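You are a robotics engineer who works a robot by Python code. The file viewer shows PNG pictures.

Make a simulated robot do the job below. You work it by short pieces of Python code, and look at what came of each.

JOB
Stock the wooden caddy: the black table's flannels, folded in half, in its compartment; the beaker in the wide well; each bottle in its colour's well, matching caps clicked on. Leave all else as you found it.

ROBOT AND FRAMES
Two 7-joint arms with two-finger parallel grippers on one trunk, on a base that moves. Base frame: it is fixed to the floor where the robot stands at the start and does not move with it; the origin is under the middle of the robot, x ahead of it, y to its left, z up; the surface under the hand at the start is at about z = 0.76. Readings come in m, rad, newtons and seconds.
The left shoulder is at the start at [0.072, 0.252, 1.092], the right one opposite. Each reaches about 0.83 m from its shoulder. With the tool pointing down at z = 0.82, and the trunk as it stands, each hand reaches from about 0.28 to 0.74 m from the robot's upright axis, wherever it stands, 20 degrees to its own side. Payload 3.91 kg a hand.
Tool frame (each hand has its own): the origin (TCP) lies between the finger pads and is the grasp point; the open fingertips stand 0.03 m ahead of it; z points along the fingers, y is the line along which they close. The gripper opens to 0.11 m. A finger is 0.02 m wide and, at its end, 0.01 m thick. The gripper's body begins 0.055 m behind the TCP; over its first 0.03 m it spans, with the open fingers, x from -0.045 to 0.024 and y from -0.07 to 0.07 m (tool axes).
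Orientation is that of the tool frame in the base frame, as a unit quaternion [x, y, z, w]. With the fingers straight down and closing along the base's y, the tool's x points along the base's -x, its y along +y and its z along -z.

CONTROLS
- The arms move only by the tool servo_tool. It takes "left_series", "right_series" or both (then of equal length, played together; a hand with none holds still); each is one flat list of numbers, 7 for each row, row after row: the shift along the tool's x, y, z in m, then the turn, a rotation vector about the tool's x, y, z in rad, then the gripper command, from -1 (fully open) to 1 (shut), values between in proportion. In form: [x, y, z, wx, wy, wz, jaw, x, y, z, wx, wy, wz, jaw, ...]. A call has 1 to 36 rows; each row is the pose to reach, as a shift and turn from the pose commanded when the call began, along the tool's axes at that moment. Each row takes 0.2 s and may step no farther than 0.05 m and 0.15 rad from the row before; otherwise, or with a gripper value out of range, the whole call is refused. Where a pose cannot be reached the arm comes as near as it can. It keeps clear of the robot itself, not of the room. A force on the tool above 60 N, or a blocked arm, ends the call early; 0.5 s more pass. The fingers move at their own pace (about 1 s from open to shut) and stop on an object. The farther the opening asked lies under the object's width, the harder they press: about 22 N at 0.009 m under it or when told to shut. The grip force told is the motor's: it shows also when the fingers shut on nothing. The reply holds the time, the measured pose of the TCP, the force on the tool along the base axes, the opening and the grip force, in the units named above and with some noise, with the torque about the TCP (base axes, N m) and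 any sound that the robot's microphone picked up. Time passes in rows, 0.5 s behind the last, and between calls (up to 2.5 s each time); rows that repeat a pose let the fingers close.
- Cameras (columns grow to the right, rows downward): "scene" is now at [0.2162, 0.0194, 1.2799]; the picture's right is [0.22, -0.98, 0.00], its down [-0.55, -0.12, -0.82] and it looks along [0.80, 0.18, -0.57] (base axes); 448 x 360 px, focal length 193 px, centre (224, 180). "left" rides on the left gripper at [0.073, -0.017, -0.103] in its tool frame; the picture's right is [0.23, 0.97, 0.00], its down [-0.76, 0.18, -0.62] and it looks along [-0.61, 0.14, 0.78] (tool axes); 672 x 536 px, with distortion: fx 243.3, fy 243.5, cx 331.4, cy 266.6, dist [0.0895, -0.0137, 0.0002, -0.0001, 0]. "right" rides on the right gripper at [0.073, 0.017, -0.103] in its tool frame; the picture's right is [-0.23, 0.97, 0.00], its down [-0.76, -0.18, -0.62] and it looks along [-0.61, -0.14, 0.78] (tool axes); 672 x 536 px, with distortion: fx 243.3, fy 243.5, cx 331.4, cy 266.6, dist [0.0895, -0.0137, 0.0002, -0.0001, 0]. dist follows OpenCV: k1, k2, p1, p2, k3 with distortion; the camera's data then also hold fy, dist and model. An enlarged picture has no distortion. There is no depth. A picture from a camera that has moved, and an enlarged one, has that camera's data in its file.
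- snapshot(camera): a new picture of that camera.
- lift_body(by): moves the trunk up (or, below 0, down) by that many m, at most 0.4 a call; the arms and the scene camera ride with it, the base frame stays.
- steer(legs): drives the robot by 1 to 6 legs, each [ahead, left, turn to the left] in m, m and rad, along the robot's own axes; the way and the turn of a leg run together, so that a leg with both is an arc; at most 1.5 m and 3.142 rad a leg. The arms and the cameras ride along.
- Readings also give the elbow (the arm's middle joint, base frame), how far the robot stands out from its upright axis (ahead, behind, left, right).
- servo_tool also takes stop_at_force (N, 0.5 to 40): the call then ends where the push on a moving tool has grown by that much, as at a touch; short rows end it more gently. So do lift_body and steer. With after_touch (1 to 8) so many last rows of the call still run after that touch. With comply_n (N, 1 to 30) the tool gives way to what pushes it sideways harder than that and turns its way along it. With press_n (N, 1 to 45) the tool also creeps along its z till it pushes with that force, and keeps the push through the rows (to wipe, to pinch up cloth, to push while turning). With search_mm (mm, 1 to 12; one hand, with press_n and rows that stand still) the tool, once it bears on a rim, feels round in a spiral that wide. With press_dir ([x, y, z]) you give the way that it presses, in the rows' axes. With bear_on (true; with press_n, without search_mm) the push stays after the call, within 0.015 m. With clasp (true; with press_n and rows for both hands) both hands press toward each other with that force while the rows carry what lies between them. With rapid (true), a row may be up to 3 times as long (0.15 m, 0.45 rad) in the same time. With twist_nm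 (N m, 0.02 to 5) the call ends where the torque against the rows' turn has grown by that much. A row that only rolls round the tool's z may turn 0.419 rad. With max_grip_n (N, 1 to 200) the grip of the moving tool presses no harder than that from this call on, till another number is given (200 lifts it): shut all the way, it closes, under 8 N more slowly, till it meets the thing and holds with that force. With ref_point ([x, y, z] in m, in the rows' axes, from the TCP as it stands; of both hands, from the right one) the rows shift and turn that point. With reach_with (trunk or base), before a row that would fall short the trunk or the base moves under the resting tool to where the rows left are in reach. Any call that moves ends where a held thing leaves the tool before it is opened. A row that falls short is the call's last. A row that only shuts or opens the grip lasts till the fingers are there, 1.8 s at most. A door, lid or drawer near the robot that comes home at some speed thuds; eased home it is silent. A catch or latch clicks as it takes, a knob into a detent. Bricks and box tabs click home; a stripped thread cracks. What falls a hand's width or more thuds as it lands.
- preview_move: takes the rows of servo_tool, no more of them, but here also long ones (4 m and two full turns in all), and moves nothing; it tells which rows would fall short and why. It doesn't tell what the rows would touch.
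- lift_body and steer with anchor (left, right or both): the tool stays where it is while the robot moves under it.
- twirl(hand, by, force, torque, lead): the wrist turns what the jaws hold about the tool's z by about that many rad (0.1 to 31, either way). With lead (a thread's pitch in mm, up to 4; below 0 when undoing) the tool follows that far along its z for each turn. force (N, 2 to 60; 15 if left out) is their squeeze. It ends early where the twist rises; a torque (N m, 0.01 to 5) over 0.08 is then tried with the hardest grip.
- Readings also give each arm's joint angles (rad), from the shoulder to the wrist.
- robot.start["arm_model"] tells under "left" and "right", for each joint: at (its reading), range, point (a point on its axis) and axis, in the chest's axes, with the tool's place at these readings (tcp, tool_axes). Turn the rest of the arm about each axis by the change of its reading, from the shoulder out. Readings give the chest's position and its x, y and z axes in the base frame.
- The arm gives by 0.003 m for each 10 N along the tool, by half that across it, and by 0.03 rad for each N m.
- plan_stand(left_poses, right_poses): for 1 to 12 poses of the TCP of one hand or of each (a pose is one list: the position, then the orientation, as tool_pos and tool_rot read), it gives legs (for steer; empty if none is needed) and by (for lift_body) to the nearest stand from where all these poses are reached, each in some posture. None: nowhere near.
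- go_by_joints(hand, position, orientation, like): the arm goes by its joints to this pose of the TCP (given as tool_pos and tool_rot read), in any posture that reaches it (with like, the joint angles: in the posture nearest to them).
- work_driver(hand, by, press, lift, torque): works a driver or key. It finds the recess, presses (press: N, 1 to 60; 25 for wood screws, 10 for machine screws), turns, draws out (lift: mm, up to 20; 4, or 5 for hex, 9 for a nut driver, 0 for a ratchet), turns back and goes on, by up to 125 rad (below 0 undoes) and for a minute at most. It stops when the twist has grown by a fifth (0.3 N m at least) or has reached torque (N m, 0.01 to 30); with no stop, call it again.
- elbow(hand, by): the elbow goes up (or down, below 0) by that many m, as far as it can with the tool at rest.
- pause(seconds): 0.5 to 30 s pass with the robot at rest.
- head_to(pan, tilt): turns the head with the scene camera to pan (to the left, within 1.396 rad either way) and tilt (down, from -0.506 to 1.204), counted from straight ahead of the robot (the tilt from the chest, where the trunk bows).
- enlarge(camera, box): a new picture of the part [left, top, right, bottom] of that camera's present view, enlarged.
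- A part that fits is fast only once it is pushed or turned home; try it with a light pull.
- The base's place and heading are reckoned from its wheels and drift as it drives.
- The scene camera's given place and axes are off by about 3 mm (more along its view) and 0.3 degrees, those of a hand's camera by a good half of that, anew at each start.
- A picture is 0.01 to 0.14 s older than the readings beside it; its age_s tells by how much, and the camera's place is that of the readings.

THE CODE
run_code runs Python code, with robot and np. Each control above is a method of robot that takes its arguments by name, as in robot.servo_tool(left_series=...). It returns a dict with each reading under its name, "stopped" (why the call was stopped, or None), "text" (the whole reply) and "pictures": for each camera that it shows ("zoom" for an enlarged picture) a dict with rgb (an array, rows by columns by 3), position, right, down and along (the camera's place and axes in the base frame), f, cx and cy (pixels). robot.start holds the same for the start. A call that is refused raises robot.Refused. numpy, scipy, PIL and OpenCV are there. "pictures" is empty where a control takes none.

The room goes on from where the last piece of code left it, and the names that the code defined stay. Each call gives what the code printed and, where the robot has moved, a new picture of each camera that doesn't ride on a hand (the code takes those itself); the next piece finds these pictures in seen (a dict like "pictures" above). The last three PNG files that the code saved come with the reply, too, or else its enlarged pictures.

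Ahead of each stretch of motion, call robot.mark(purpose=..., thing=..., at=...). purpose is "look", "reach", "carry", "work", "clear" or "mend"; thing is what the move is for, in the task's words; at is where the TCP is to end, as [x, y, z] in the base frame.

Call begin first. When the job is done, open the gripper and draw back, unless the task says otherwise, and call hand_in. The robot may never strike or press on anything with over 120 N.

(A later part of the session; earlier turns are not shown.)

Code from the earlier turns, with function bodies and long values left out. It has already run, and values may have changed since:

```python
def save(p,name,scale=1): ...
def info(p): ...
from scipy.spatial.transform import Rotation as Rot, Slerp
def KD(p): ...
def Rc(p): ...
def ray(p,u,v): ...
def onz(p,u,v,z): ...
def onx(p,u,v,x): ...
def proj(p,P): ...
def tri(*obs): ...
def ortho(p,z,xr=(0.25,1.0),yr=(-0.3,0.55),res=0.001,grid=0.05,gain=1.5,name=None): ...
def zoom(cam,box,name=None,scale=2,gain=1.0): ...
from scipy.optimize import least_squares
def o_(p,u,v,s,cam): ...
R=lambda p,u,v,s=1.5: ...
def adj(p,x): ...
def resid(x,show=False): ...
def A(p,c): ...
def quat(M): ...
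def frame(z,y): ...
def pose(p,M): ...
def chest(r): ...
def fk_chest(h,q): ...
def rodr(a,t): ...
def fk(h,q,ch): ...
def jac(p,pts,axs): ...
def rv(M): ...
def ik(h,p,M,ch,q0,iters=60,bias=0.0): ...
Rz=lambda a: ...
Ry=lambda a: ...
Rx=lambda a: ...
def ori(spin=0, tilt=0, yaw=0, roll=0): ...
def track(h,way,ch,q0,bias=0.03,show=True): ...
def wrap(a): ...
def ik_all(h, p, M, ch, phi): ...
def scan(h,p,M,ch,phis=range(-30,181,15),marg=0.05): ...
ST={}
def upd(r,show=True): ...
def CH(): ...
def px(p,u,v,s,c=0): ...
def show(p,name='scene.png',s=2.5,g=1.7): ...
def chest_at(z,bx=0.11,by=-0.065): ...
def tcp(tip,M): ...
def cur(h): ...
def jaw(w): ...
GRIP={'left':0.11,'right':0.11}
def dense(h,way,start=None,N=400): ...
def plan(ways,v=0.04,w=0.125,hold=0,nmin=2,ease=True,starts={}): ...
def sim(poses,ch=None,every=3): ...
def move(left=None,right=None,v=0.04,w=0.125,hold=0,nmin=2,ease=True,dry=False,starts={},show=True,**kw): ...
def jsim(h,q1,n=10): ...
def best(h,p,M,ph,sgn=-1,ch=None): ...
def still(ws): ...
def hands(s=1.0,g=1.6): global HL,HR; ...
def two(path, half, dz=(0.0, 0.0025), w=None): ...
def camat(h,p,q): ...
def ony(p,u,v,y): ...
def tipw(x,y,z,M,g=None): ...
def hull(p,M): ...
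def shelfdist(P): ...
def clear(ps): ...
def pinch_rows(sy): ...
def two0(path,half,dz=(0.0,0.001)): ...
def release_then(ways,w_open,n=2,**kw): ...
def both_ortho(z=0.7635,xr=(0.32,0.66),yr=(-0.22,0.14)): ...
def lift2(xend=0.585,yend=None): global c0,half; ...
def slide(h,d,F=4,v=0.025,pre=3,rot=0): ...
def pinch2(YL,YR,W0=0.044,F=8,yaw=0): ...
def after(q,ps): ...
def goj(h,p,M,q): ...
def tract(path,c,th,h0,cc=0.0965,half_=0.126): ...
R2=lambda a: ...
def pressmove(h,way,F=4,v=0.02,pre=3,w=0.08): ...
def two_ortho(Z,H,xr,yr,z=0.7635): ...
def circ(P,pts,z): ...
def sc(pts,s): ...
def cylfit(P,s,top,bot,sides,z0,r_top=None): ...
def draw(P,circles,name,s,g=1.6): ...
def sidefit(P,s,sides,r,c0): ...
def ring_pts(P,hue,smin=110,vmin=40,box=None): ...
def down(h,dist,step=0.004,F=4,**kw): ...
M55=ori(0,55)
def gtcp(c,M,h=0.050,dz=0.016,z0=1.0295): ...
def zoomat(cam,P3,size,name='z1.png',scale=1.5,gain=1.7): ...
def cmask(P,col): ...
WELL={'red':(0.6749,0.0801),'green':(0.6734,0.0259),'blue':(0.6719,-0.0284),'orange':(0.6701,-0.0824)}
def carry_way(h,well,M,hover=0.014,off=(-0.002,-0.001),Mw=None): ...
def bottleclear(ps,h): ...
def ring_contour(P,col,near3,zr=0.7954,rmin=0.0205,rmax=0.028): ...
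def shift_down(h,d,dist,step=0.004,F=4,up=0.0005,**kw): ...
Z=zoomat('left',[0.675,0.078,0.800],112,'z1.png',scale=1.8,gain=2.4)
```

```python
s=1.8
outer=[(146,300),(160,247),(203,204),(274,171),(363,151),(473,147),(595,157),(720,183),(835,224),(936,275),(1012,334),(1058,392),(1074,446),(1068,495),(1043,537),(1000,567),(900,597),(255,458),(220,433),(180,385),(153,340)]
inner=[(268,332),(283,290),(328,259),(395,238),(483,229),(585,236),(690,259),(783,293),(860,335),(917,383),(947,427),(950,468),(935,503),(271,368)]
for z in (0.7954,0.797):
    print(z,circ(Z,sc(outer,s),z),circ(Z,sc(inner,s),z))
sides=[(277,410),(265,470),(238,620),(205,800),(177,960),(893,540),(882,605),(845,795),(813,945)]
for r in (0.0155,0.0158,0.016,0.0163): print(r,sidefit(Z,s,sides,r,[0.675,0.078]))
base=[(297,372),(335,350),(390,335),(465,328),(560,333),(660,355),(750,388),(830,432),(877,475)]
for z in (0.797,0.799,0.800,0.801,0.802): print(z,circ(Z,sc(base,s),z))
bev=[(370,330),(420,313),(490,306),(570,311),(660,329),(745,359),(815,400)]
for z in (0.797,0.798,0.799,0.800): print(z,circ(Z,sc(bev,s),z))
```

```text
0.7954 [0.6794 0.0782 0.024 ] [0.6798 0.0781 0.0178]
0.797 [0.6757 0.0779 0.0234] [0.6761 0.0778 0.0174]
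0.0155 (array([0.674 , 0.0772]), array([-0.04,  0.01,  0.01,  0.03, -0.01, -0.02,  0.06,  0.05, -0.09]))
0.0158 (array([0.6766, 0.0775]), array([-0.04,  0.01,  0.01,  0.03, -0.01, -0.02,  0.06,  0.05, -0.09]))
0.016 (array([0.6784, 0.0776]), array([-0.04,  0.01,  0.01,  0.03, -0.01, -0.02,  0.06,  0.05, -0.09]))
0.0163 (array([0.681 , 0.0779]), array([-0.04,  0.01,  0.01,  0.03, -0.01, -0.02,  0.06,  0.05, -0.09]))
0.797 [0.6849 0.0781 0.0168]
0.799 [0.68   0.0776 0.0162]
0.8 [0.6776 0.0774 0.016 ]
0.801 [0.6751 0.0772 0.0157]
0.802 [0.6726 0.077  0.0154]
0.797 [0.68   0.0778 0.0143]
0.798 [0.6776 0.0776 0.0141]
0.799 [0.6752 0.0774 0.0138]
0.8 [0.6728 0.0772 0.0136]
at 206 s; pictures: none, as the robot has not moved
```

```python
Zb=zoomat('scene',[0.8648,0.1389,1.07],75,'z2.png',scale=2.4,gain=1.3)
Zg=zoomat('scene',[0.854,-0.002,1.07],75,'z3.png',scale=2.4,gain=1.3)
from scipy.ndimage import map_coordinates
def edge_prof(P,p0,dirv,half=0.004,n=81,ch=None):
    t=np.linspace(-half,half,n); uv=proj(P,p0+t[:,None]*dirv)
    im=P['rgb'].astype(float)
    pr=np.stack([map_coordinates(im[...,k],[uv[:,1],uv[:,0]],order=1) for k in range(3)],1)
    return t,pr
def side_edges(P,c,z,r=0.016,half=0.003):
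    o=np.array(P['position']); d=np.array([c[0]-o[0],c[1]-o[1],0]); D=np.linalg.norm(d); d/=D; n=np.array([-d[1],d[0],0]); out=[]
    for sg in(1,-1):
        t,pr=edge_prof(P,np.array([c[0],c[1],z])+sg*r*n,sg*n,half)
        g=np.linalg.norm(np.diff(pr,axis=0),axis=1); tm=(t[1:]+t[:-1])/2
        from scipy.ndimage import gaussian_filter1d
        k=np.argmax(gaussian_filter1d(g,3)); w=np.abs(tm-tm[k])<0.0008; gg=np.clip(g[w]-0.2*g[w].max(),0,None)
        out.append(r+(gg*tm[w]).sum()/gg.sum())
    return out
for P,c in((Zb,(0.8648,0.1389)),(Zg,(0.854,-0.002))):
    E=np.array([side_edges(A(P,0),c,1.0295+h) for h in np.r_[np.arange(0.006,0.026,0.002),0.056,0.058]])
    print(np.round(E.mean(1)*1000,2),np.round(np.median(E,0)*1000,2))
Zw=zoomat('scene',[0.672,-0.03,0.7954],75,None)
for col in('green','blue','orange'):
    c=np.array(WELL[col]); P=A(Zw,0); R_=[]
    for rr in(0.0174,0.0234):
        Q=[]
        for a in np.linspace(0,2*np.pi,72,endpoint=False):
            dv=np.array([np.cos(a),np.sin(a),0]); t,pr=edge_prof(P,np.r_[c,0.7954]+rr*dv,dv,0.0025)
            g=np.linalg.norm(np.diff(pr,axis=0),axis=1); tm=(t[1:]+t[:-1])/2; gg=np.clip(g-0.4*g.max(),0,None)
            Q.append(c+dv[:2]*(rr+(gg*tm).sum()/gg.sum()))
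        Q=np.array(Q); s_=least_squares(lambda x:(np.linalg.norm(Q-x[:2],axis=1)-x[2])*1000,[*c,rr],loss='soft_l1',f_scale=0.1,x_scale=0.001); R_.append(np.round(s_.x,5))
    print(col,[list(x) for x in R_])
```

```text
[15.58 15.49 15.66 15.45 15.6  15.51 15.54 15.49 15.91 15.69 15.7  15.83] [16.06 15.24]
[15.66 15.54 15.56 15.7  15.57 15.52 15.62 15.74 15.8  15.56 15.77 15.79] [16.07 15.23]
green [[np.float64(0.6735), np.float64(0.026), np.float64(0.01709)], [np.float64(0.67352), np.float64(0.02597), np.float64(0.02308)]]
blue [[np.float64(0.67187), np.float64(-0.02841), np.float64(0.01692)], [np.float64(0.67194), np.float64(-0.02836), np.float64(0.02306)]]
orange [[np.float64(0.67026), np.float64(-0.08249), np.float64(0.01694)], [np.float64(0.67033), np.float64(-0.08248), np.float64(0.023)]]
at 206 s; pictures: z2.png, z3.png
```

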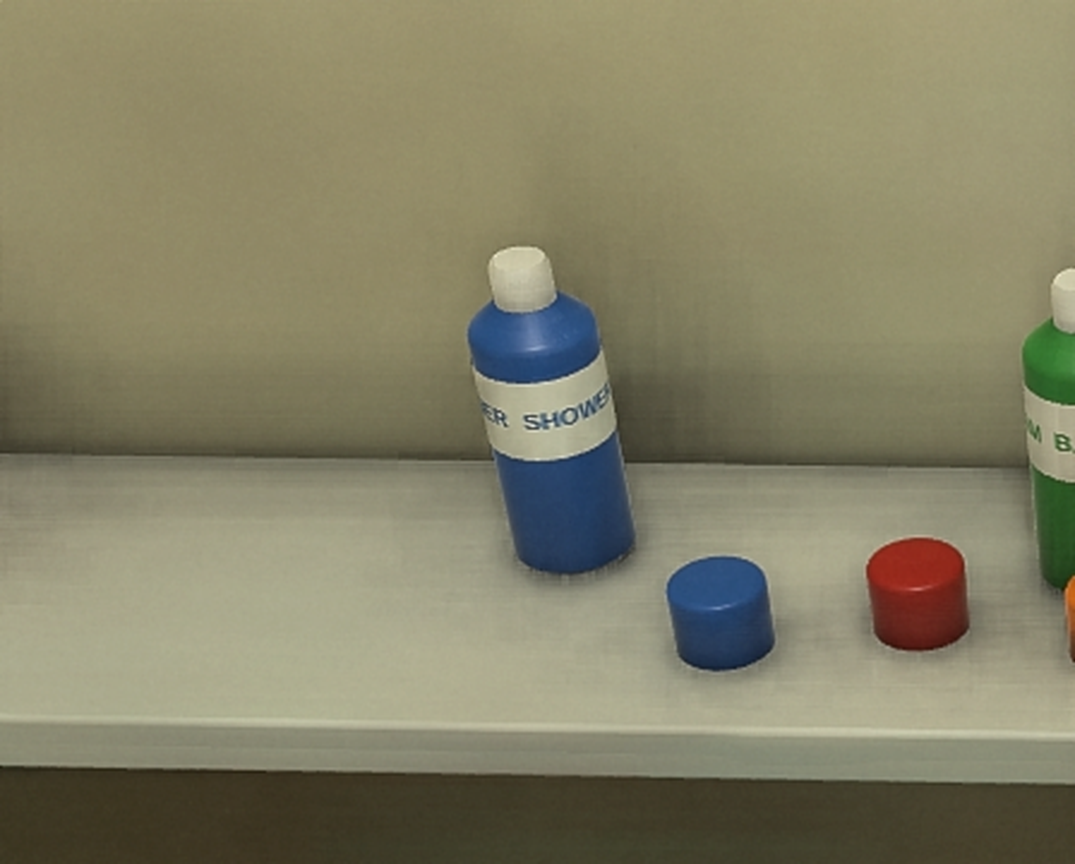

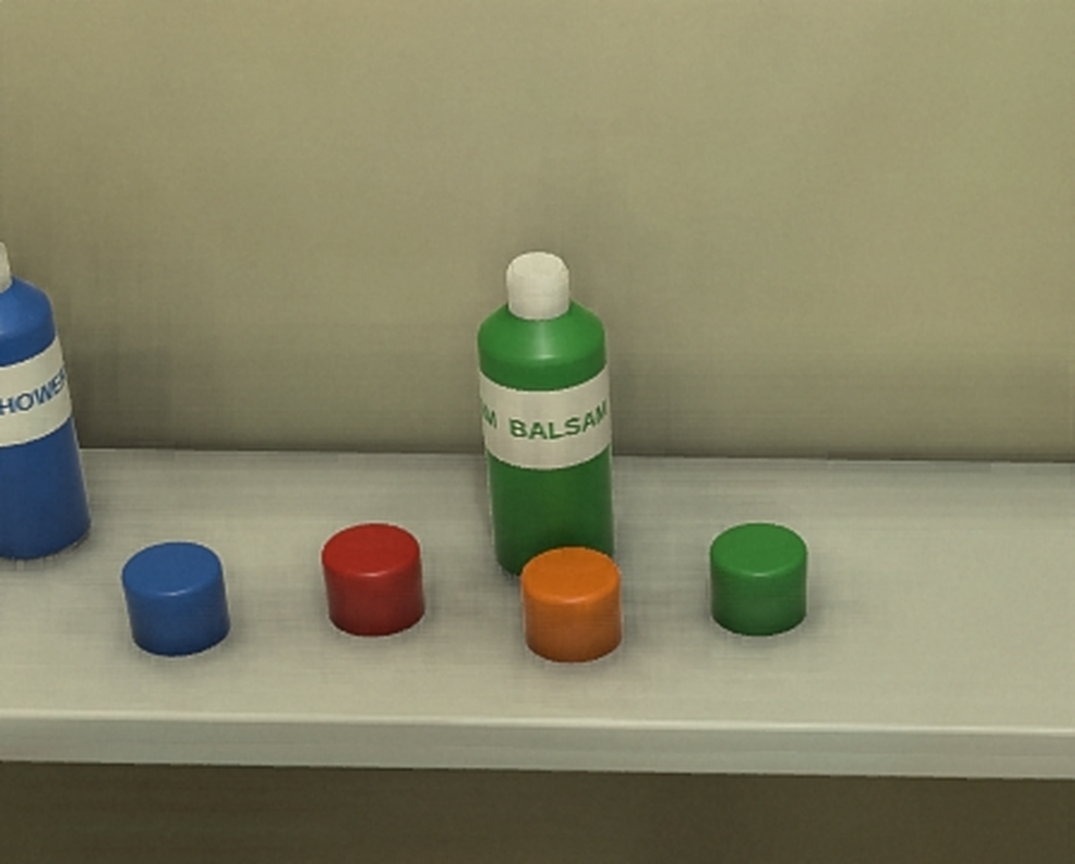

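```python
shift_down('left',(-0.0040,0.0002),0.033,F=7)
hands()
Z=zoomat('left',[0.675,0.078,0.815],150,'z1.png',scale=1.2,gain=2.0)
```

```text
t 209.5 stopped stopped in row 11 (left hand): the force on the tool changed by as much as was asked; the commanded pose now lies on the row's line, as far along as the tool got ["left joints allow a turn about the tool's z of: [5.411, 0.0]", 'stops so far: 3', "stopped in row 11 (left hand): the force on the tool changed by as much as was asked; the commanded pose now lies on the row's line, as far along as the tool got"]
  left [0.6622, 0.0777, 0.8288] [0.013, 0.886, -0.007, 0.464] F [0.0, -0.8, 1.0] w 0.0307 21.3 elb [0.205, 0.1439, 0.9138] q [0.353, -0.11, -0.194, 1.595, -0.272, -0.791, 0.227]
  right [0.5292, -0.2788, 0.9712] [0.014, 0.944, -0.006, 0.329] F [0.3, -0.8, -0.4] w 0.0756 0.1 elb [0.3529, -0.567, 1.2022] q [1.677, 0.927, -1.885, 2.342, -2.604, 1.344, -1.477]
  base [0.1098, -0.0649, -0.004] out [0.58, 0.28, 0.31, 0.57] chest [0.1138, -0.0657, 1.2422] [0.9747, -0.0001, -0.2234]
moved [-0.0044  0.0006 -0.0275] [0.09, 0.03, 0.09]
at 209 s; pictures: scene, hands.png, z1.png
```

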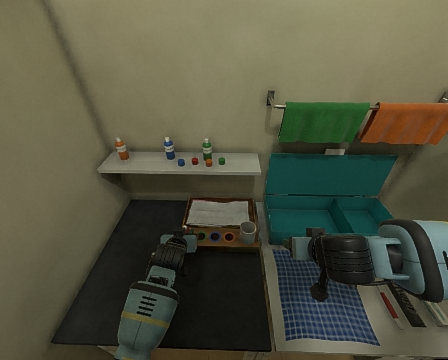

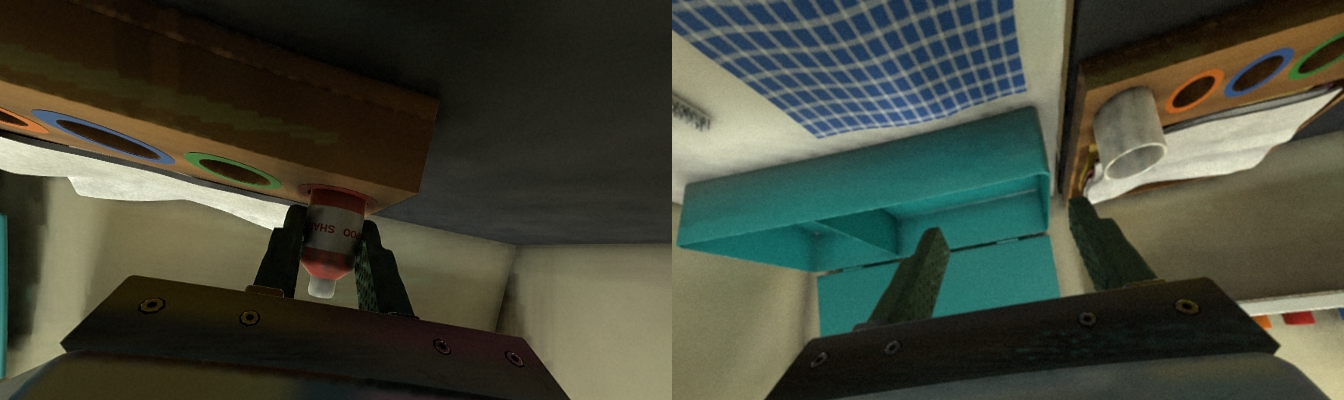

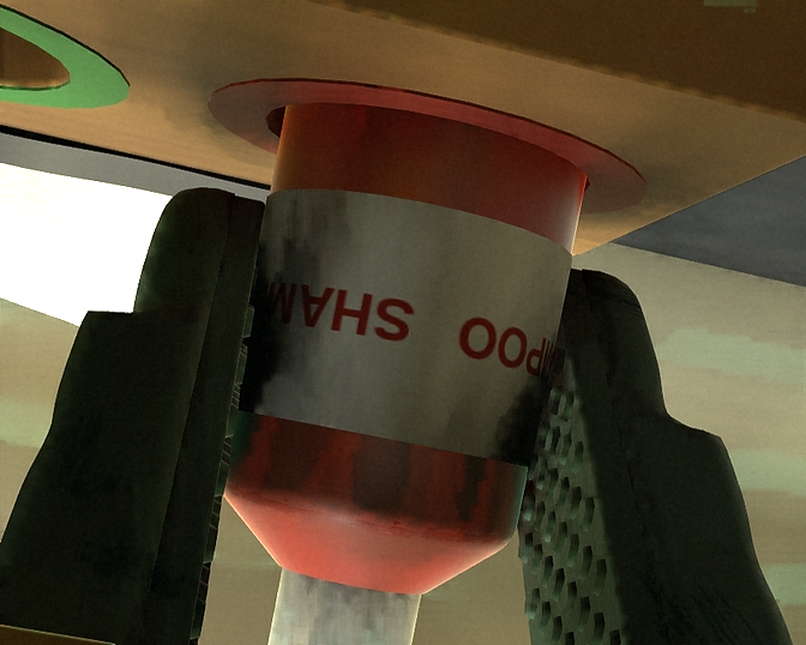

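```python
SEAT={'red':cur('left')[0].copy()}
p,M=cur('left')
Mo=ori(0,55,8)
cO=np.array([0.8628,0.3153])+[-0.002,-0.0015]
BO=gtcp(cO,Mo); preO=BO-0.085*Mo[:,2]
print(BO,preO)
way=[(p-0.035*M55[:,2]+[0,0,0.004],M55,0.042),([0.625,0.10,0.92],M55,0.05),([0.66,0.21,1.07],ori(0,55,4),0.056),(preO,Mo,0.056)]
g=GRIP['left']; GRIP['left']=0.04
ps=move(left=way,dry=True); clear(ps); GRIP['left']=g
q0=np.array(ST['left_joint angles'])
Mw=ori(0,55,-12)
eO=gtcp(np.array(WELL['orange'])+[-0.002,-0.0025],Mw,z0=0.7954+0.014)
q=track('left',[(w[0],w[1]) for w in way]+[(BO,Mo),(BO+[-0.05,-0.01,0.032],Mo),([0.715,0.2,1.095],M55),([0.672,0.0,0.985],Mw),(eO,Mw),(eO-[0,0,0.04],Mw)],CH(),q0)
```

```text
[0.8478 0.3124 1.0887] [0.7786 0.3048 1.1374]
sim left rows 14 err 0.000 q [ 1.07  0.17  0.12  1.54  0.09 -1.44 -0.05] elbow end [0.397  0.246  1.0413] ymax 0.246 zmin 0.909
every row is in reach
left shelf-wrist 0.211 shelf-body 0.132 body zmin 0.810 y range 0.009 0.372
left [0.6335 0.0786 0.8529] err 0.000 [ 0.28 -0.09 -0.23  1.77 -0.27 -0.9   0.22] elbow [0.18 0.15 0.91] ymax 0.15
left [0.625 0.1   0.92 ] err 0.000 [ 0.31 -0.04 -0.23  1.97 -0.19 -1.12  0.18] elbow [0.19 0.17 0.91] ymax 0.17
left [0.66 0.21 1.07] err 0.000 [ 0.66  0.13 -0.03  2.08  0.06 -1.55  0.11] elbow [0.3  0.23 0.95] ymax 0.23
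left [0.7786 0.3048 1.1374] err 0.000 [ 1.06  0.24  0.04  1.54  0.16 -1.43  0.03] elbow [0.39 0.27 1.04] ymax 0.27
left [0.8478 0.3124 1.0887] err 0.000 [ 1.17  0.22  0.    1.14  0.15 -1.13 -0.  ] elbow [0.41 0.26 1.07] ymax 0.27
left [0.7978 0.3024 1.1207] err 0.000 [ 1.07  0.24  0.01  1.45  0.16 -1.34  0.04] elbow [0.4  0.27 1.05] ymax 0.27
left [0.715 0.2   1.095] err 0.000 [ 0.83  0.16 -0.08  1.87  0.15 -1.5   0.1 ] elbow [0.35 0.24 0.98] ymax 0.26
left [0.672 0.    0.985] err 0.000 [ 0.62 -0.02 -0.44  1.83 -0.06 -1.25  0.24] elbow [0.29 0.17 0.94] ymax 0.23
left [ 0.6554 -0.0818  0.8686] err 0.000 [ 0.52 -0.13 -0.58  1.5  -0.32 -0.93  0.45] elbow [0.25 0.13 0.93] ymax 0.16
left [ 0.6554 -0.0818  0.8286] err 0.000 [ 0.51 -0.12 -0.6   1.39 -0.35 -0.81  0.52] elbow [0.25 0.13 0.93] ymax 0.13
at 209 s; pictures: scene
```

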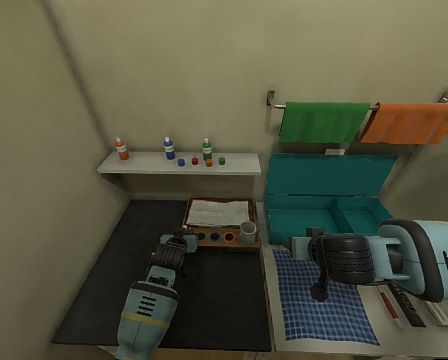

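```python
Mo=ori(0,55,10); BO=gtcp(cO,Mo); preO=BO-0.075*Mo[:,2]
way=[(p-0.035*M55[:,2]+[0,0,0.004],M55,0.042),([0.628,0.10,0.92],M55,0.05),([0.67,0.21,1.07],ori(0,55,5),0.054),(preO,Mo,0.054)]
robot.mark(purpose='clear',thing='red bottle',at=[float(x) for x in way[0][0]])
GRIP['left']=0.042
out,poses=plan({'left':way},v=0.04)
rows=out['left_series']
upd(robot.servo_tool(left_series=still([0.042,0.042])),False); print(ST['left_width'])
robot.mark(purpose='reach',thing='orange bottle',at=[float(x) for x in BO])
move(left=way,v=0.04)
hands()
Z=zoomat('left',[cO[0],cO[1],1.065],220,'z1.png',scale=1.5,gain=1.5)
```

```text
0.0418
t 213.5 stopped None ["left joints allow a turn about the tool's z of: [3.84, -2.269]", 'stops so far: 3']
  left [0.7876, 0.3032, 1.1311] [-0.063, 0.885, 0.031, 0.46] F [0.3, -1.2, 0.2] w 0.054 0.0 elb [0.3981, 0.2478, 1.044] q [1.072, 0.18, 0.082, 1.501, 0.073, -1.401, 0.007]
  right [0.5294, -0.2788, 0.9711] [0.014, 0.944, -0.006, 0.329] F [0.3, -0.9, -0.5] w 0.0756 0.0 elb [0.3529, -0.567, 1.2022] q [1.677, 0.927, -1.885, 2.342, -2.604, 1.344, -1.477]
  base [0.1098, -0.0649, -0.004] out [0.71, 0.28, 0.42, 0.57] chest [0.114, -0.0657, 1.2422] [0.9747, -0.0001, -0.2235]
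at 213 s; pictures: scene, hands.png, z1.png
```

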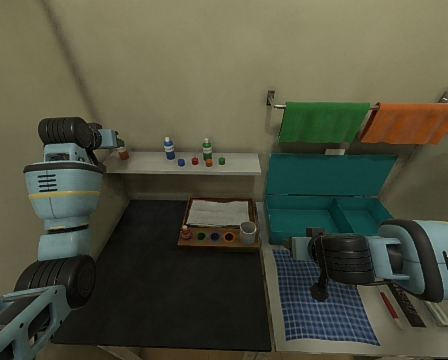

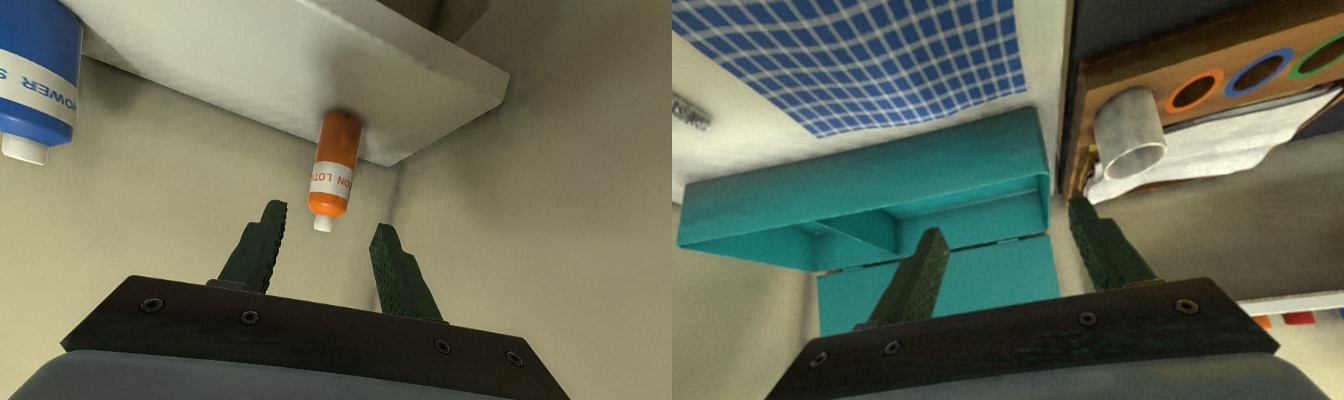

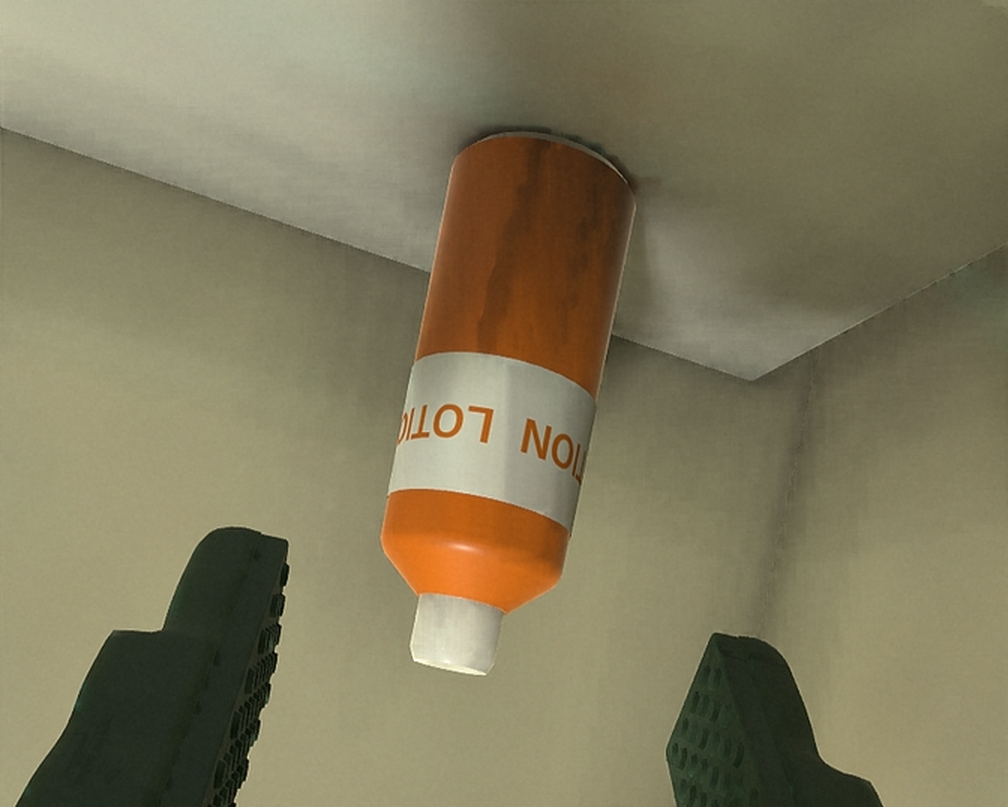

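```python
s=1.5
sides=[(453,165),(440,230),(430,280),(417,350),(385,515),(635,212),(622,280),(610,340),(598,392),(567,555)]
for r in (0.0157,0.01593,0.0162): print(r,sidefit(Z,s,sides,r,cO))
base=[(462,150),(485,140),(520,136),(560,143),(600,160),(625,182)]
for z in (1.0315,1.033,1.035): print(z,circ(Z,sc(base,s),z))
print(cO)
Zs=zoomat('scene',[0.675,0.0,0.81],75,'z2.png',scale=2.0,gain=1.5)
```

```text
0.0157 (array([0.8554, 0.3125]), array([-0.32, -0.13,  0.01,  0.05,  0.38,  0.2 ,  0.19,  0.1 , -0.25, -0.25]))
0.01593 (array([0.8582, 0.3131]), array([-0.33, -0.14,  0.01,  0.05,  0.38,  0.2 ,  0.19,  0.1 , -0.26, -0.26]))
0.0162 (array([0.8614, 0.3138]), array([-0.33, -0.14,  0.01,  0.06,  0.39,  0.21,  0.2 ,  0.1 , -0.26, -0.26]))
1.0315 [0.86   0.3133 0.0158]
1.033 [0.857  0.3127 0.0156]
1.035 [0.8532 0.3118 0.0153]
[0.8608 0.3138]
at 213 s; pictures: z2.png
```

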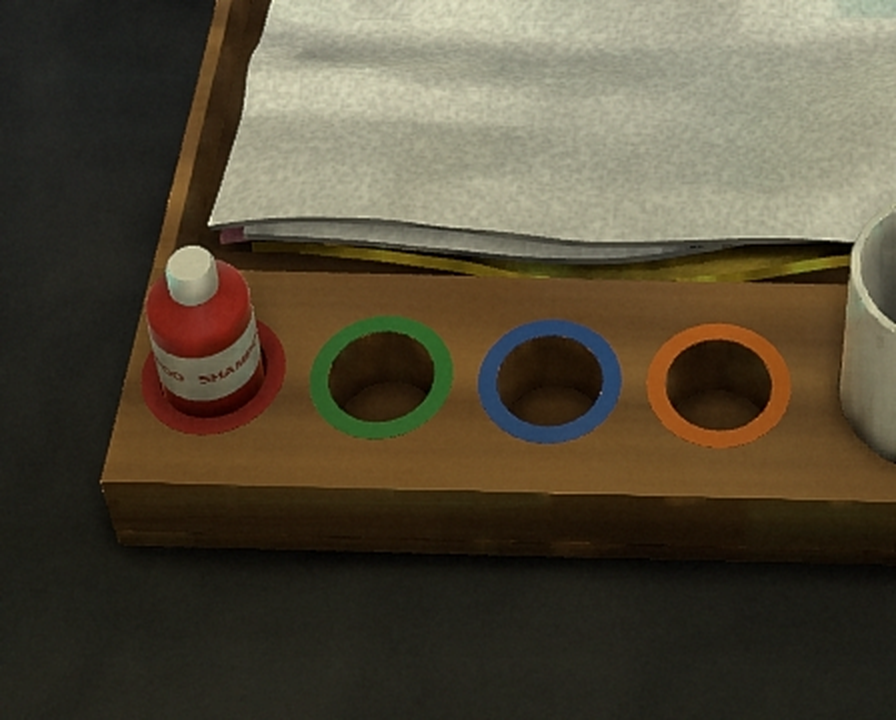

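```python
cO=np.array([0.8595,0.3133]); BO=gtcp(cO,Mo)
move(left=[(BO,Mo,0.05)],v=0.025,show=False)
upd(robot.servo_tool(left_series=still([0.03,0,0]))); GRIP['left']=0.0
def carry2(h,e,M,Mw):
    p,_=cur(h); Mm=Rot.from_rotvec(0.4*rv(Mw@M.T)).as_matrix()@M; Mn=Rot.from_rotvec(0.85*rv(Mw@M.T)).as_matrix()@M
    return [(p+[-0.003,0,0.022],M),([p[0]-0.05,p[1]*0.95+e[1]*0.05,p[2]+0.032],M),([0.715,p[1]*0.65+e[1]*0.35,1.09],Mm),([0.67,p[1]*0.15+e[1]*0.85,0.985],Mn),(e+[0,0,0.04],Mw),(e,Mw)]
Mw=ori(0,55,-18)
WL={k:np.array(v)+[-0.0012,-0.0027] for k,v in WELL.items()}
def hov(col,Mw,hover=0.004,ax=0.0115):
    f=Mw[:2,2]/np.linalg.norm(Mw[:2,2]); return np.r_[WL[col]-ax*f,0.8563+hover]
eO=hov('orange',Mw,0.008,0.0125); print(eO)
way=carry2('left',eO,Mo,Mw)
ps=move(left=way+[(eO-[0,0,0.036],Mw)],v=0.035,dry=True); clear(ps); print(bottleclear(ps,'left'))
hands()
```

```text
t 216.1 stopped None ["left joints allow a turn about the tool's z of: [3.84, -3.665]", 'stops so far: 3']
  left [0.8469, 0.311, 1.0886] [-0.064, 0.886, 0.036, 0.459] F [-0.2, -0.6, 0.9] w 0.0309 21.3 elb [0.4161, 0.2459, 1.069] q [1.168, 0.173, 0.059, 1.147, 0.056, -1.141, -0.002]
  right [0.5294, -0.2789, 0.9712] [0.014, 0.944, -0.006, 0.329] F [0.3, -0.9, -0.5] w 0.0756 0.1 elb [0.3529, -0.567, 1.2022] q [1.677, 0.927, -1.885, 2.342, -2.604, 1.344, -1.477]
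  base [0.1098, -0.0649, -0.004] out [0.77, 0.28, 0.43, 0.57] chest [0.114, -0.0657, 1.2423] [0.9747, -0.0001, -0.2234]
[ 0.6571 -0.0809  0.8643]
sim left rows 20 err 0.000 q [ 0.47 -0.18 -0.46  1.4  -0.21 -0.75  0.2 ] elbow end [0.2375 0.1152 0.9283] ymax 0.246 zmin 0.928
every row is in reach
left shelf-wrist 0.148 shelf-body 0.073 body zmin 0.800 y range -0.140 0.377
0.02264769961201371
at 216 s; pictures: scene, hands.png
```

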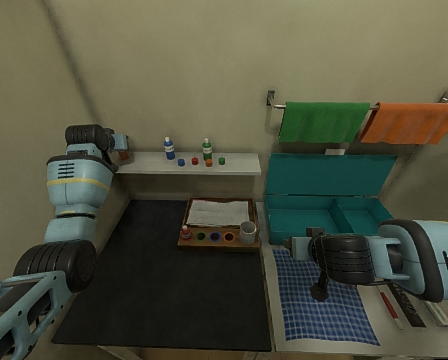

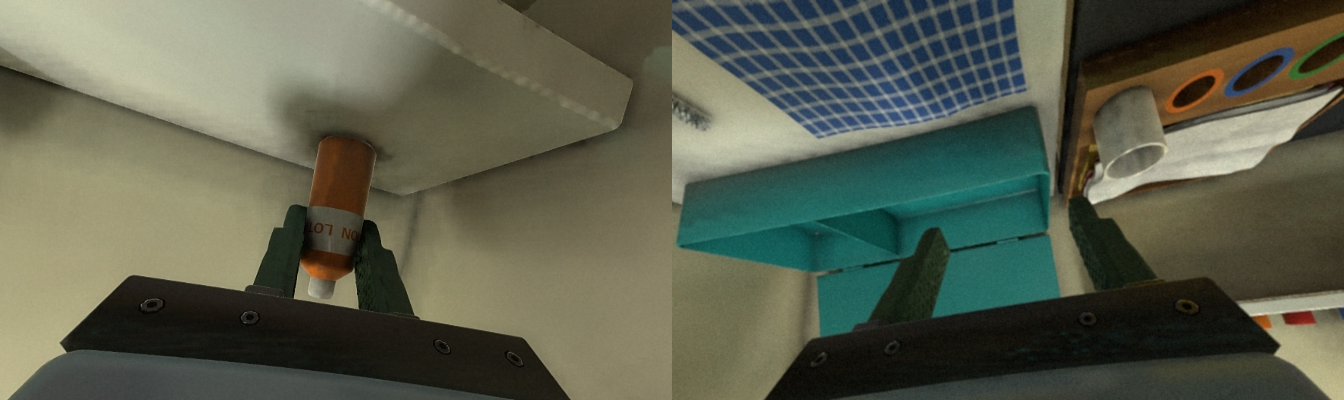

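```python
for yw in (-5,-18,-28,-35):
    Mw=ori(0,55,yw); eO=hov('orange',Mw,0.008,0.012)
    out,ps=plan({'left':carry2('left',eO,Mo,Mw)+[(eO-[0,0,0.036],Mw)]},v=0.035); print(yw); sim(ps)
print(ST['stops so far'],ST['stopped in row 15 (left hand)'],ST['stopped (left hand)'])
```

```text
-5
sim left rows 20 err 0.000 q [ 0.48 -0.23 -0.5   1.34 -0.55 -0.82  0.59] elbow end [0.2388 0.0952 0.9341] ymax 0.246 zmin 0.934
-18
sim left rows 20 err 0.000 q [ 0.47 -0.18 -0.46  1.4  -0.21 -0.75  0.2 ] elbow end [0.238  0.115  0.9285] ymax 0.246 zmin 0.929
-28
sim left rows 20 err 0.000 q [ 0.49 -0.13 -0.43  1.41  0.08 -0.74 -0.11] elbow end [0.2452 0.1315 0.9277] ymax 0.246 zmin 0.928
-35
sim left rows 20 err 0.000 q [ 0.51 -0.1  -0.41  1.39  0.28 -0.76 -0.32] elbow end [0.2529 0.1411 0.929 ] ymax 0.246 zmin 0.929
3 the arm was blocked (arm near the robot's body); the commanded pose is now the measured one the arm was blocked; the commanded pose is now the measured one
at 216 s; pictures: none, as the robot has not moved
```

```python
Mw=ori(0,55,-25); eO=hov('orange',Mw,0.007,0.012)
robot.mark(purpose='carry',thing='orange bottle',at=[float(x) for x in eO-[0,0,0.0345]])
move(left=carry2('left',eO,Mo,Mw),v=0.035,hold=1)
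hands()
Z=zoomat('left',[*WL['orange'],0.805],112,'z1.png',scale=1.8,gain=1.8)
```

```text
t 220.3 stopped None ["left joints allow a turn about the tool's z of: [5.411, 0.0]", 'stops so far: 3']
  left [0.6592, -0.0796, 0.8623] [0.206, 0.863, -0.107, 0.449] F [-0.1, -0.4, 0.0] w 0.0309 21.4 elb [0.2519, 0.1372, 0.9291] q [0.51, -0.108, -0.483, 1.503, 0.002, -0.846, 0.045]
  right [0.5295, -0.2789, 0.9713] [0.015, 0.944, -0.006, 0.329] F [0.4, -1.0, -0.6] w 0.0756 0.0 elb [0.3529, -0.567, 1.2022] q [1.677, 0.927, -1.885, 2.342, -2.604, 1.342, -1.477]
  base [0.1098, -0.0649, -0.004] out [0.59, 0.28, 0.31, 0.57] chest [0.1139, -0.0657, 1.2424] [0.9748, -0.0001, -0.223]
at 220 s; pictures: scene, hands.png, z1.png
```

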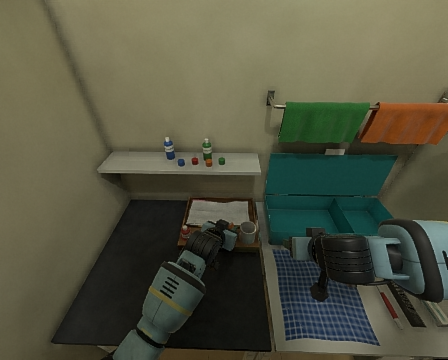

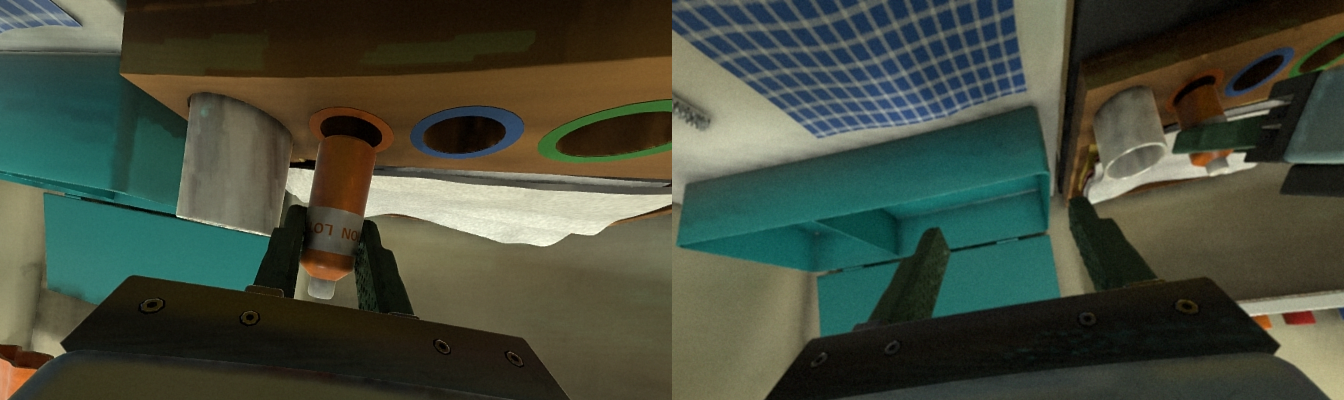

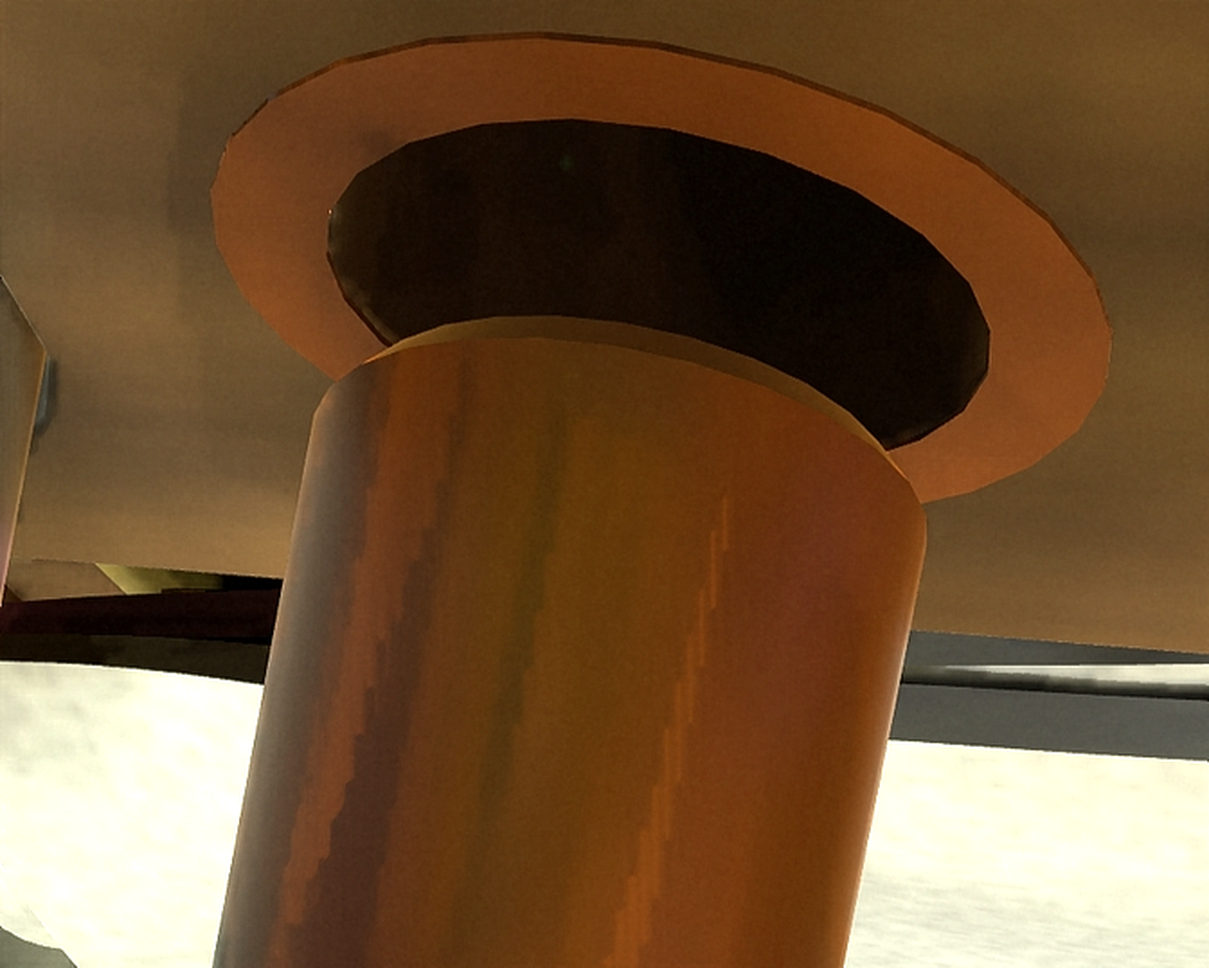

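```python
def welloff(Z,s,outer,sides,base=None,c0=None):
    z=0.797
    for _ in range(3):
        c=circ(Z,sc(outer,s),z); o=np.array(Z['position']); z=o[2]-(o[2]-z)*0.02305/c[2]
    c=circ(Z,sc(outer,s),z); b,res=sidefit(Z,s,sides,0.01593,c[:2])
    print('ring z %.4f'%z,c,'bottle',b,res,'shift needed',np.round(c[:2]-b,4))
    if base is not None:
        for zb in np.arange(z,z+0.02,0.0002):
            k=circ(Z,sc(base,s),zb)
            if k[2]<0.01593: print('base line z %.4f (foot %.4f over rim)'%(zb,zb-0.002-z),k); break
    return c[:2]-b
outer=[(211,197),(228,143),(270,101),(338,63),(430,42),(540,38),(658,46),(778,73),(888,111),(980,163),(1052,222),(1095,282),(1112,337),(1106,387),(1080,430),(1035,466),(975,491),(320,371),(275,337),(240,290),(217,245)]
sides=[(312,425),(298,500),(281,578),(263,685),(238,815),(215,955),(925,550),(912,632),(903,685),(888,740),(868,850),(847,955)]
base=[(335,385),(370,361),(420,345),(490,337),(570,338),(660,354),(750,381),(830,420),(890,462)]
d=welloff(Z,1.8,outer,sides,base)
ZR=zoomat('right',[*WL['orange'],0.81],112,'z2.png',scale=1.5,gain=1.8)
```

```text
ring z 0.7969 [ 0.6689 -0.0838  0.0231] bottle [ 0.6685 -0.084 ] [-0.11 -0.08  0.07  0.01  0.1   0.   -0.04  0.09  0.14 -0.08 -0.03 -0.08] shift needed [0.0003 0.0002]
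base line z 0.8047 (foot 0.0058 over rim) [ 0.6716 -0.0853  0.0159]
at 220 s; pictures: z2.png
```

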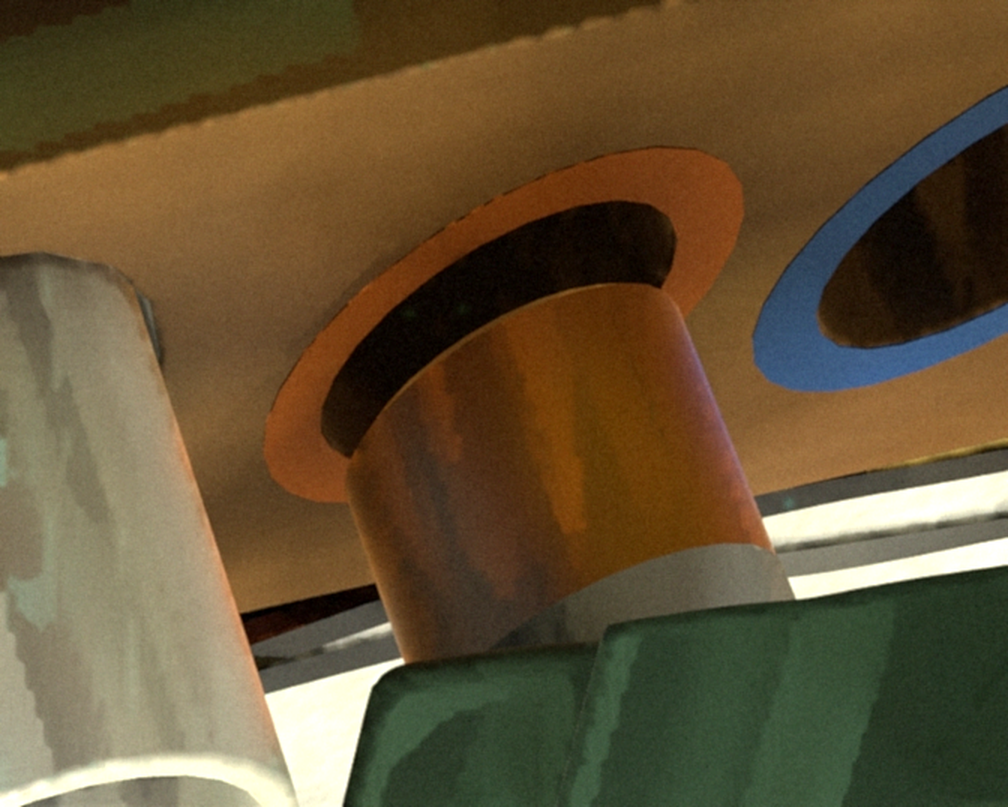

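```python
def lat(Z,s,outer,sides,z=0.797):
    for _ in range(3):
        c=circ(Z,sc(outer,s),z); o=np.array(Z['position']); z=o[2]-(o[2]-z)*0.02305/c[2]
    c=circ(Z,sc(outer,s),z); b,res=sidefit(Z,s,sides,0.01593,c[:2])
    u=c[:2]-o[:2]; u/=np.linalg.norm(u); n=np.array([-u[1],u[0]]); w=b-o[:2]; w/=np.linalg.norm(w); nb=np.array([-w[1],w[0]])
    print('z',round(z,4),c,b,res); return nb,nb@(c[:2]-b)
outerR=[(265,445),(278,392),(325,330),(385,272),(450,225),(520,188),(590,160),(655,147),(705,152),(737,178),(745,215),(733,255),(705,297),(272,475),(300,497),(335,502)]
sidesR=[(349,495),(360,535),(376,585),(398,650),(683,318),(715,395),(752,495),(768,535)]
n1,d1=lat(Z,1.8,outer,sides); n2,d2=lat(ZR,1.5,outerR,sidesR)
d=np.linalg.solve(np.array([n1,n2]),[d1,d2]); print(n1,d1,n2,d2,d)
```

```text
z 0.7969 [ 0.6689 -0.0838  0.0231] [ 0.6685 -0.084 ] [-0.11 -0.08  0.07  0.01  0.1   0.   -0.04  0.09  0.14 -0.08 -0.03 -0.08]
z 0.7999 [ 0.671  -0.0831  0.023 ] [ 0.672  -0.0839] [-0.36 -0.05  0.13  0.27  0.15  0.16 -0.14 -0.18]
[0.3414 0.9399] 0.00032801481947985865 [-0.5537  0.8327] 0.0012046966827980385 [-0.0011  0.0007]
at 220 s; pictures: none, as the robot has not moved
```

```python
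def slide_down(h,d,dist,step=0.004,F=7,**kw):
    p,M=cur(h); n=int(np.ceil(dist/step)); j=jaw(GRIP[h])
    P=[np.array([d[0],d[1],-0.001])]+[np.array([d[0],d[1],-dist*k/n]) for k in range(1,n+1)]
    rows=[float(x) for q in P for x in (*(M.T@q),0,0,0,j)]
    r=upd(robot.servo_tool(**{h+'_series':rows},stop_at_force=F,**kw)); print('moved',np.round(cur(h)[0]-p,4),ST[h+'_torque']); return r
slide_down('left',d,0.039)
hands()
ZR=zoomat('right',[*WL['orange'],0.81],150,'z2.png',scale=1.2,gain=1.8)
```

```text
t 222.8 stopped None ["left joints allow a turn about the tool's z of: [5.411, 0.0]", 'stops so far: 3']
  left [0.6581, -0.0789, 0.8272] [0.206, 0.862, -0.106, 0.451] F [1.2, -0.2, 5.1] w 0.0309 21.8 elb [0.247, 0.1379, 0.9279] q [0.496, -0.105, -0.485, 1.403, -0.005, -0.73, 0.045]
  right [0.529, -0.2789, 0.9714] [0.015, 0.944, -0.006, 0.329] F [0.2, -0.9, -0.6] w 0.0756 0.2 elb [0.3529, -0.567, 1.2022] q [1.676, 0.927, -1.887, 2.342, -2.606, 1.342, -1.477]
  base [0.1098, -0.0649, -0.004] out [0.59, 0.28, 0.31, 0.57] chest [0.1133, -0.0656, 1.2425] [0.9751, -0.0001, -0.2219]
moved [-0.0011  0.0007 -0.0351] [0.09, -0.03, 0.05]
at 223 s; pictures: scene, hands.png, z2.png
```

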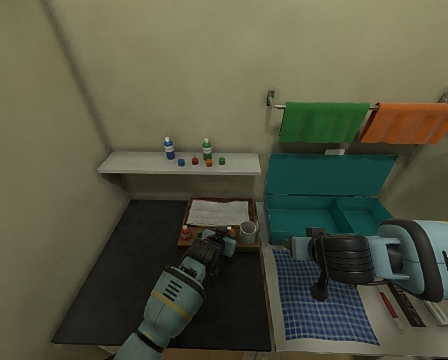

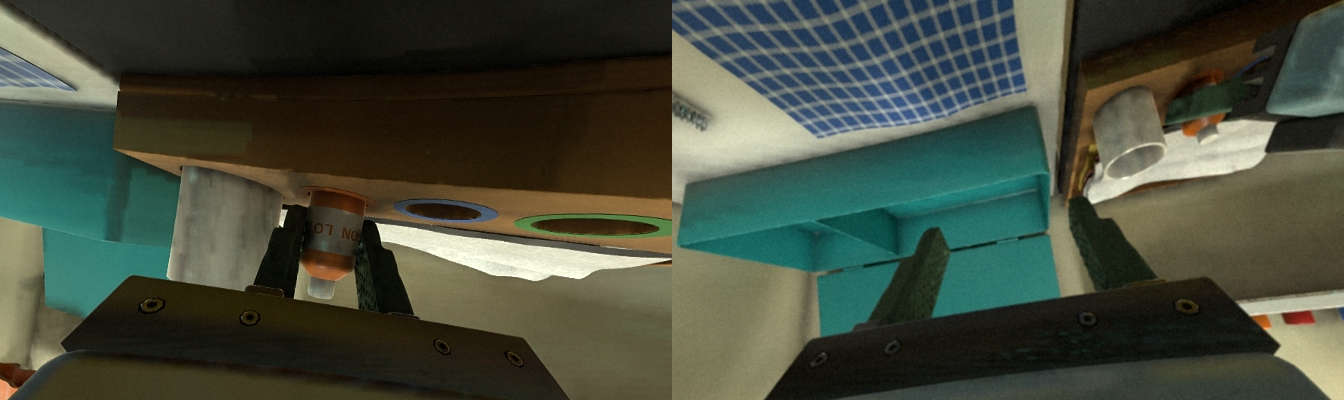

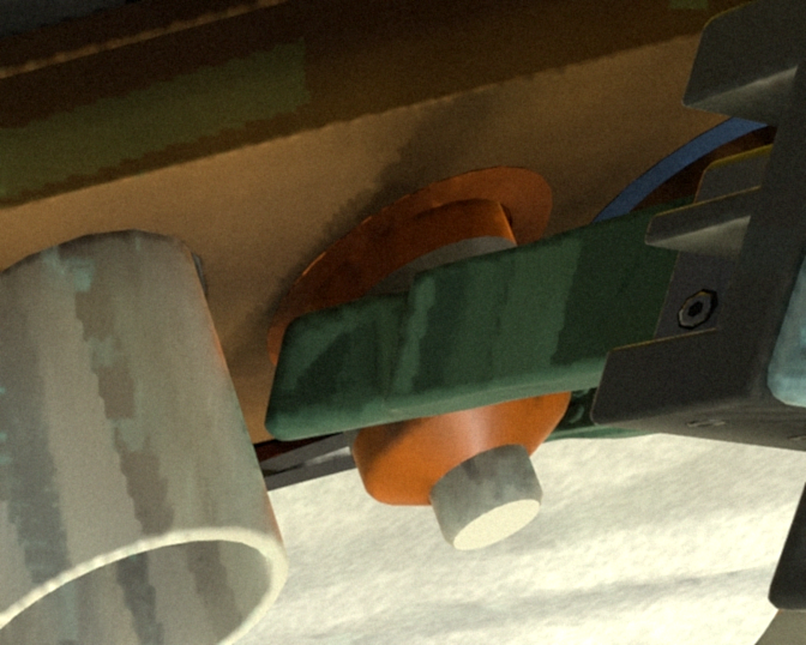

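```python
SEAT['orange']=cur('left')[0].copy()
def let_go(h,w,up=0.0):
    p,M=cur(h); d=M.T@np.array([0,0,up])
    upd(robot.servo_tool(**{h+'_series':[float(x) for k in range(2) for x in (*d,0,0,0,jaw(w))]}),False); GRIP[h]=w; print('released',ST[h+'_width'],ST[h+'_wrist_force'],ST[h+'_tool_pos'])
p,M=cur('left')
Mb=ori(0,55,0); cB=np.array([0.8648,0.1389])+[-0.003,-0.002]; BB=gtcp(cB,Mb); preB=BB-0.075*Mb[:,2]
robot.mark(purpose='clear',thing='orange bottle',at=[float(x) for x in p-0.04*Mw[:,2]])
let_go('left',0.038,0.003)
way=[(p-0.04*Mw[:,2]+[0,0,0.004],Mw,0.038),([0.63,-0.04,0.93],ori(0,55,-20),0.046),([0.68,0.07,1.07],ori(0,55,-7),0.054),(preB,Mb,0.054)]
out,ps=plan({'left':way}); sim(ps); clear(ps)
robot.mark(purpose='reach',thing='blue bottle',at=[float(x) for x in BB])
move(left=way,v=0.04)
hands()
Z=zoomat('left',[cB[0],cB[1],1.065],220,'z1.png',scale=1.5,gain=1.5)
```

```text
released 0.0378 [0.5, -0.5, 0.4] [0.6577, -0.0788, 0.8262]
sim left rows 13 err 0.000 q [ 1.06 -0.03 -0.1   1.55 -0.01 -1.43  0.08] elbow end [0.401  0.1746 1.0379] ymax 0.175 zmin 0.917
left shelf-wrist 0.199 shelf-body 0.125 body zmin 0.807 y range -0.127 0.212
t 226.5 stopped None ["left joints allow a turn about the tool's z of: [4.712, -1.047]", 'stops so far: 3']
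  left [0.788, 0.1399, 1.1323] [0.015, 0.887, -0.007, 0.461] F [0.0, -0.8, 0.4] w 0.0533 0.0 elb [0.4022, 0.177, 1.039] q [1.068, -0.019, -0.101, 1.543, -0.003, -1.428, 0.079]
  right [0.5294, -0.2788, 0.9711] [0.014, 0.944, -0.006, 0.329] F [0.5, -1.0, -0.6] w 0.0756 0.2 elb [0.3529, -0.567, 1.2022] q [1.676, 0.927, -1.887, 2.342, -2.604, 1.342, -1.477]
  base [0.1098, -0.0649, -0.004] out [0.71, 0.28, 0.31, 0.57] chest [0.1139, -0.0657, 1.2424] [0.9748, -0.0001, -0.223]
at 226 s; pictures: scene, hands.png, z1.png
```

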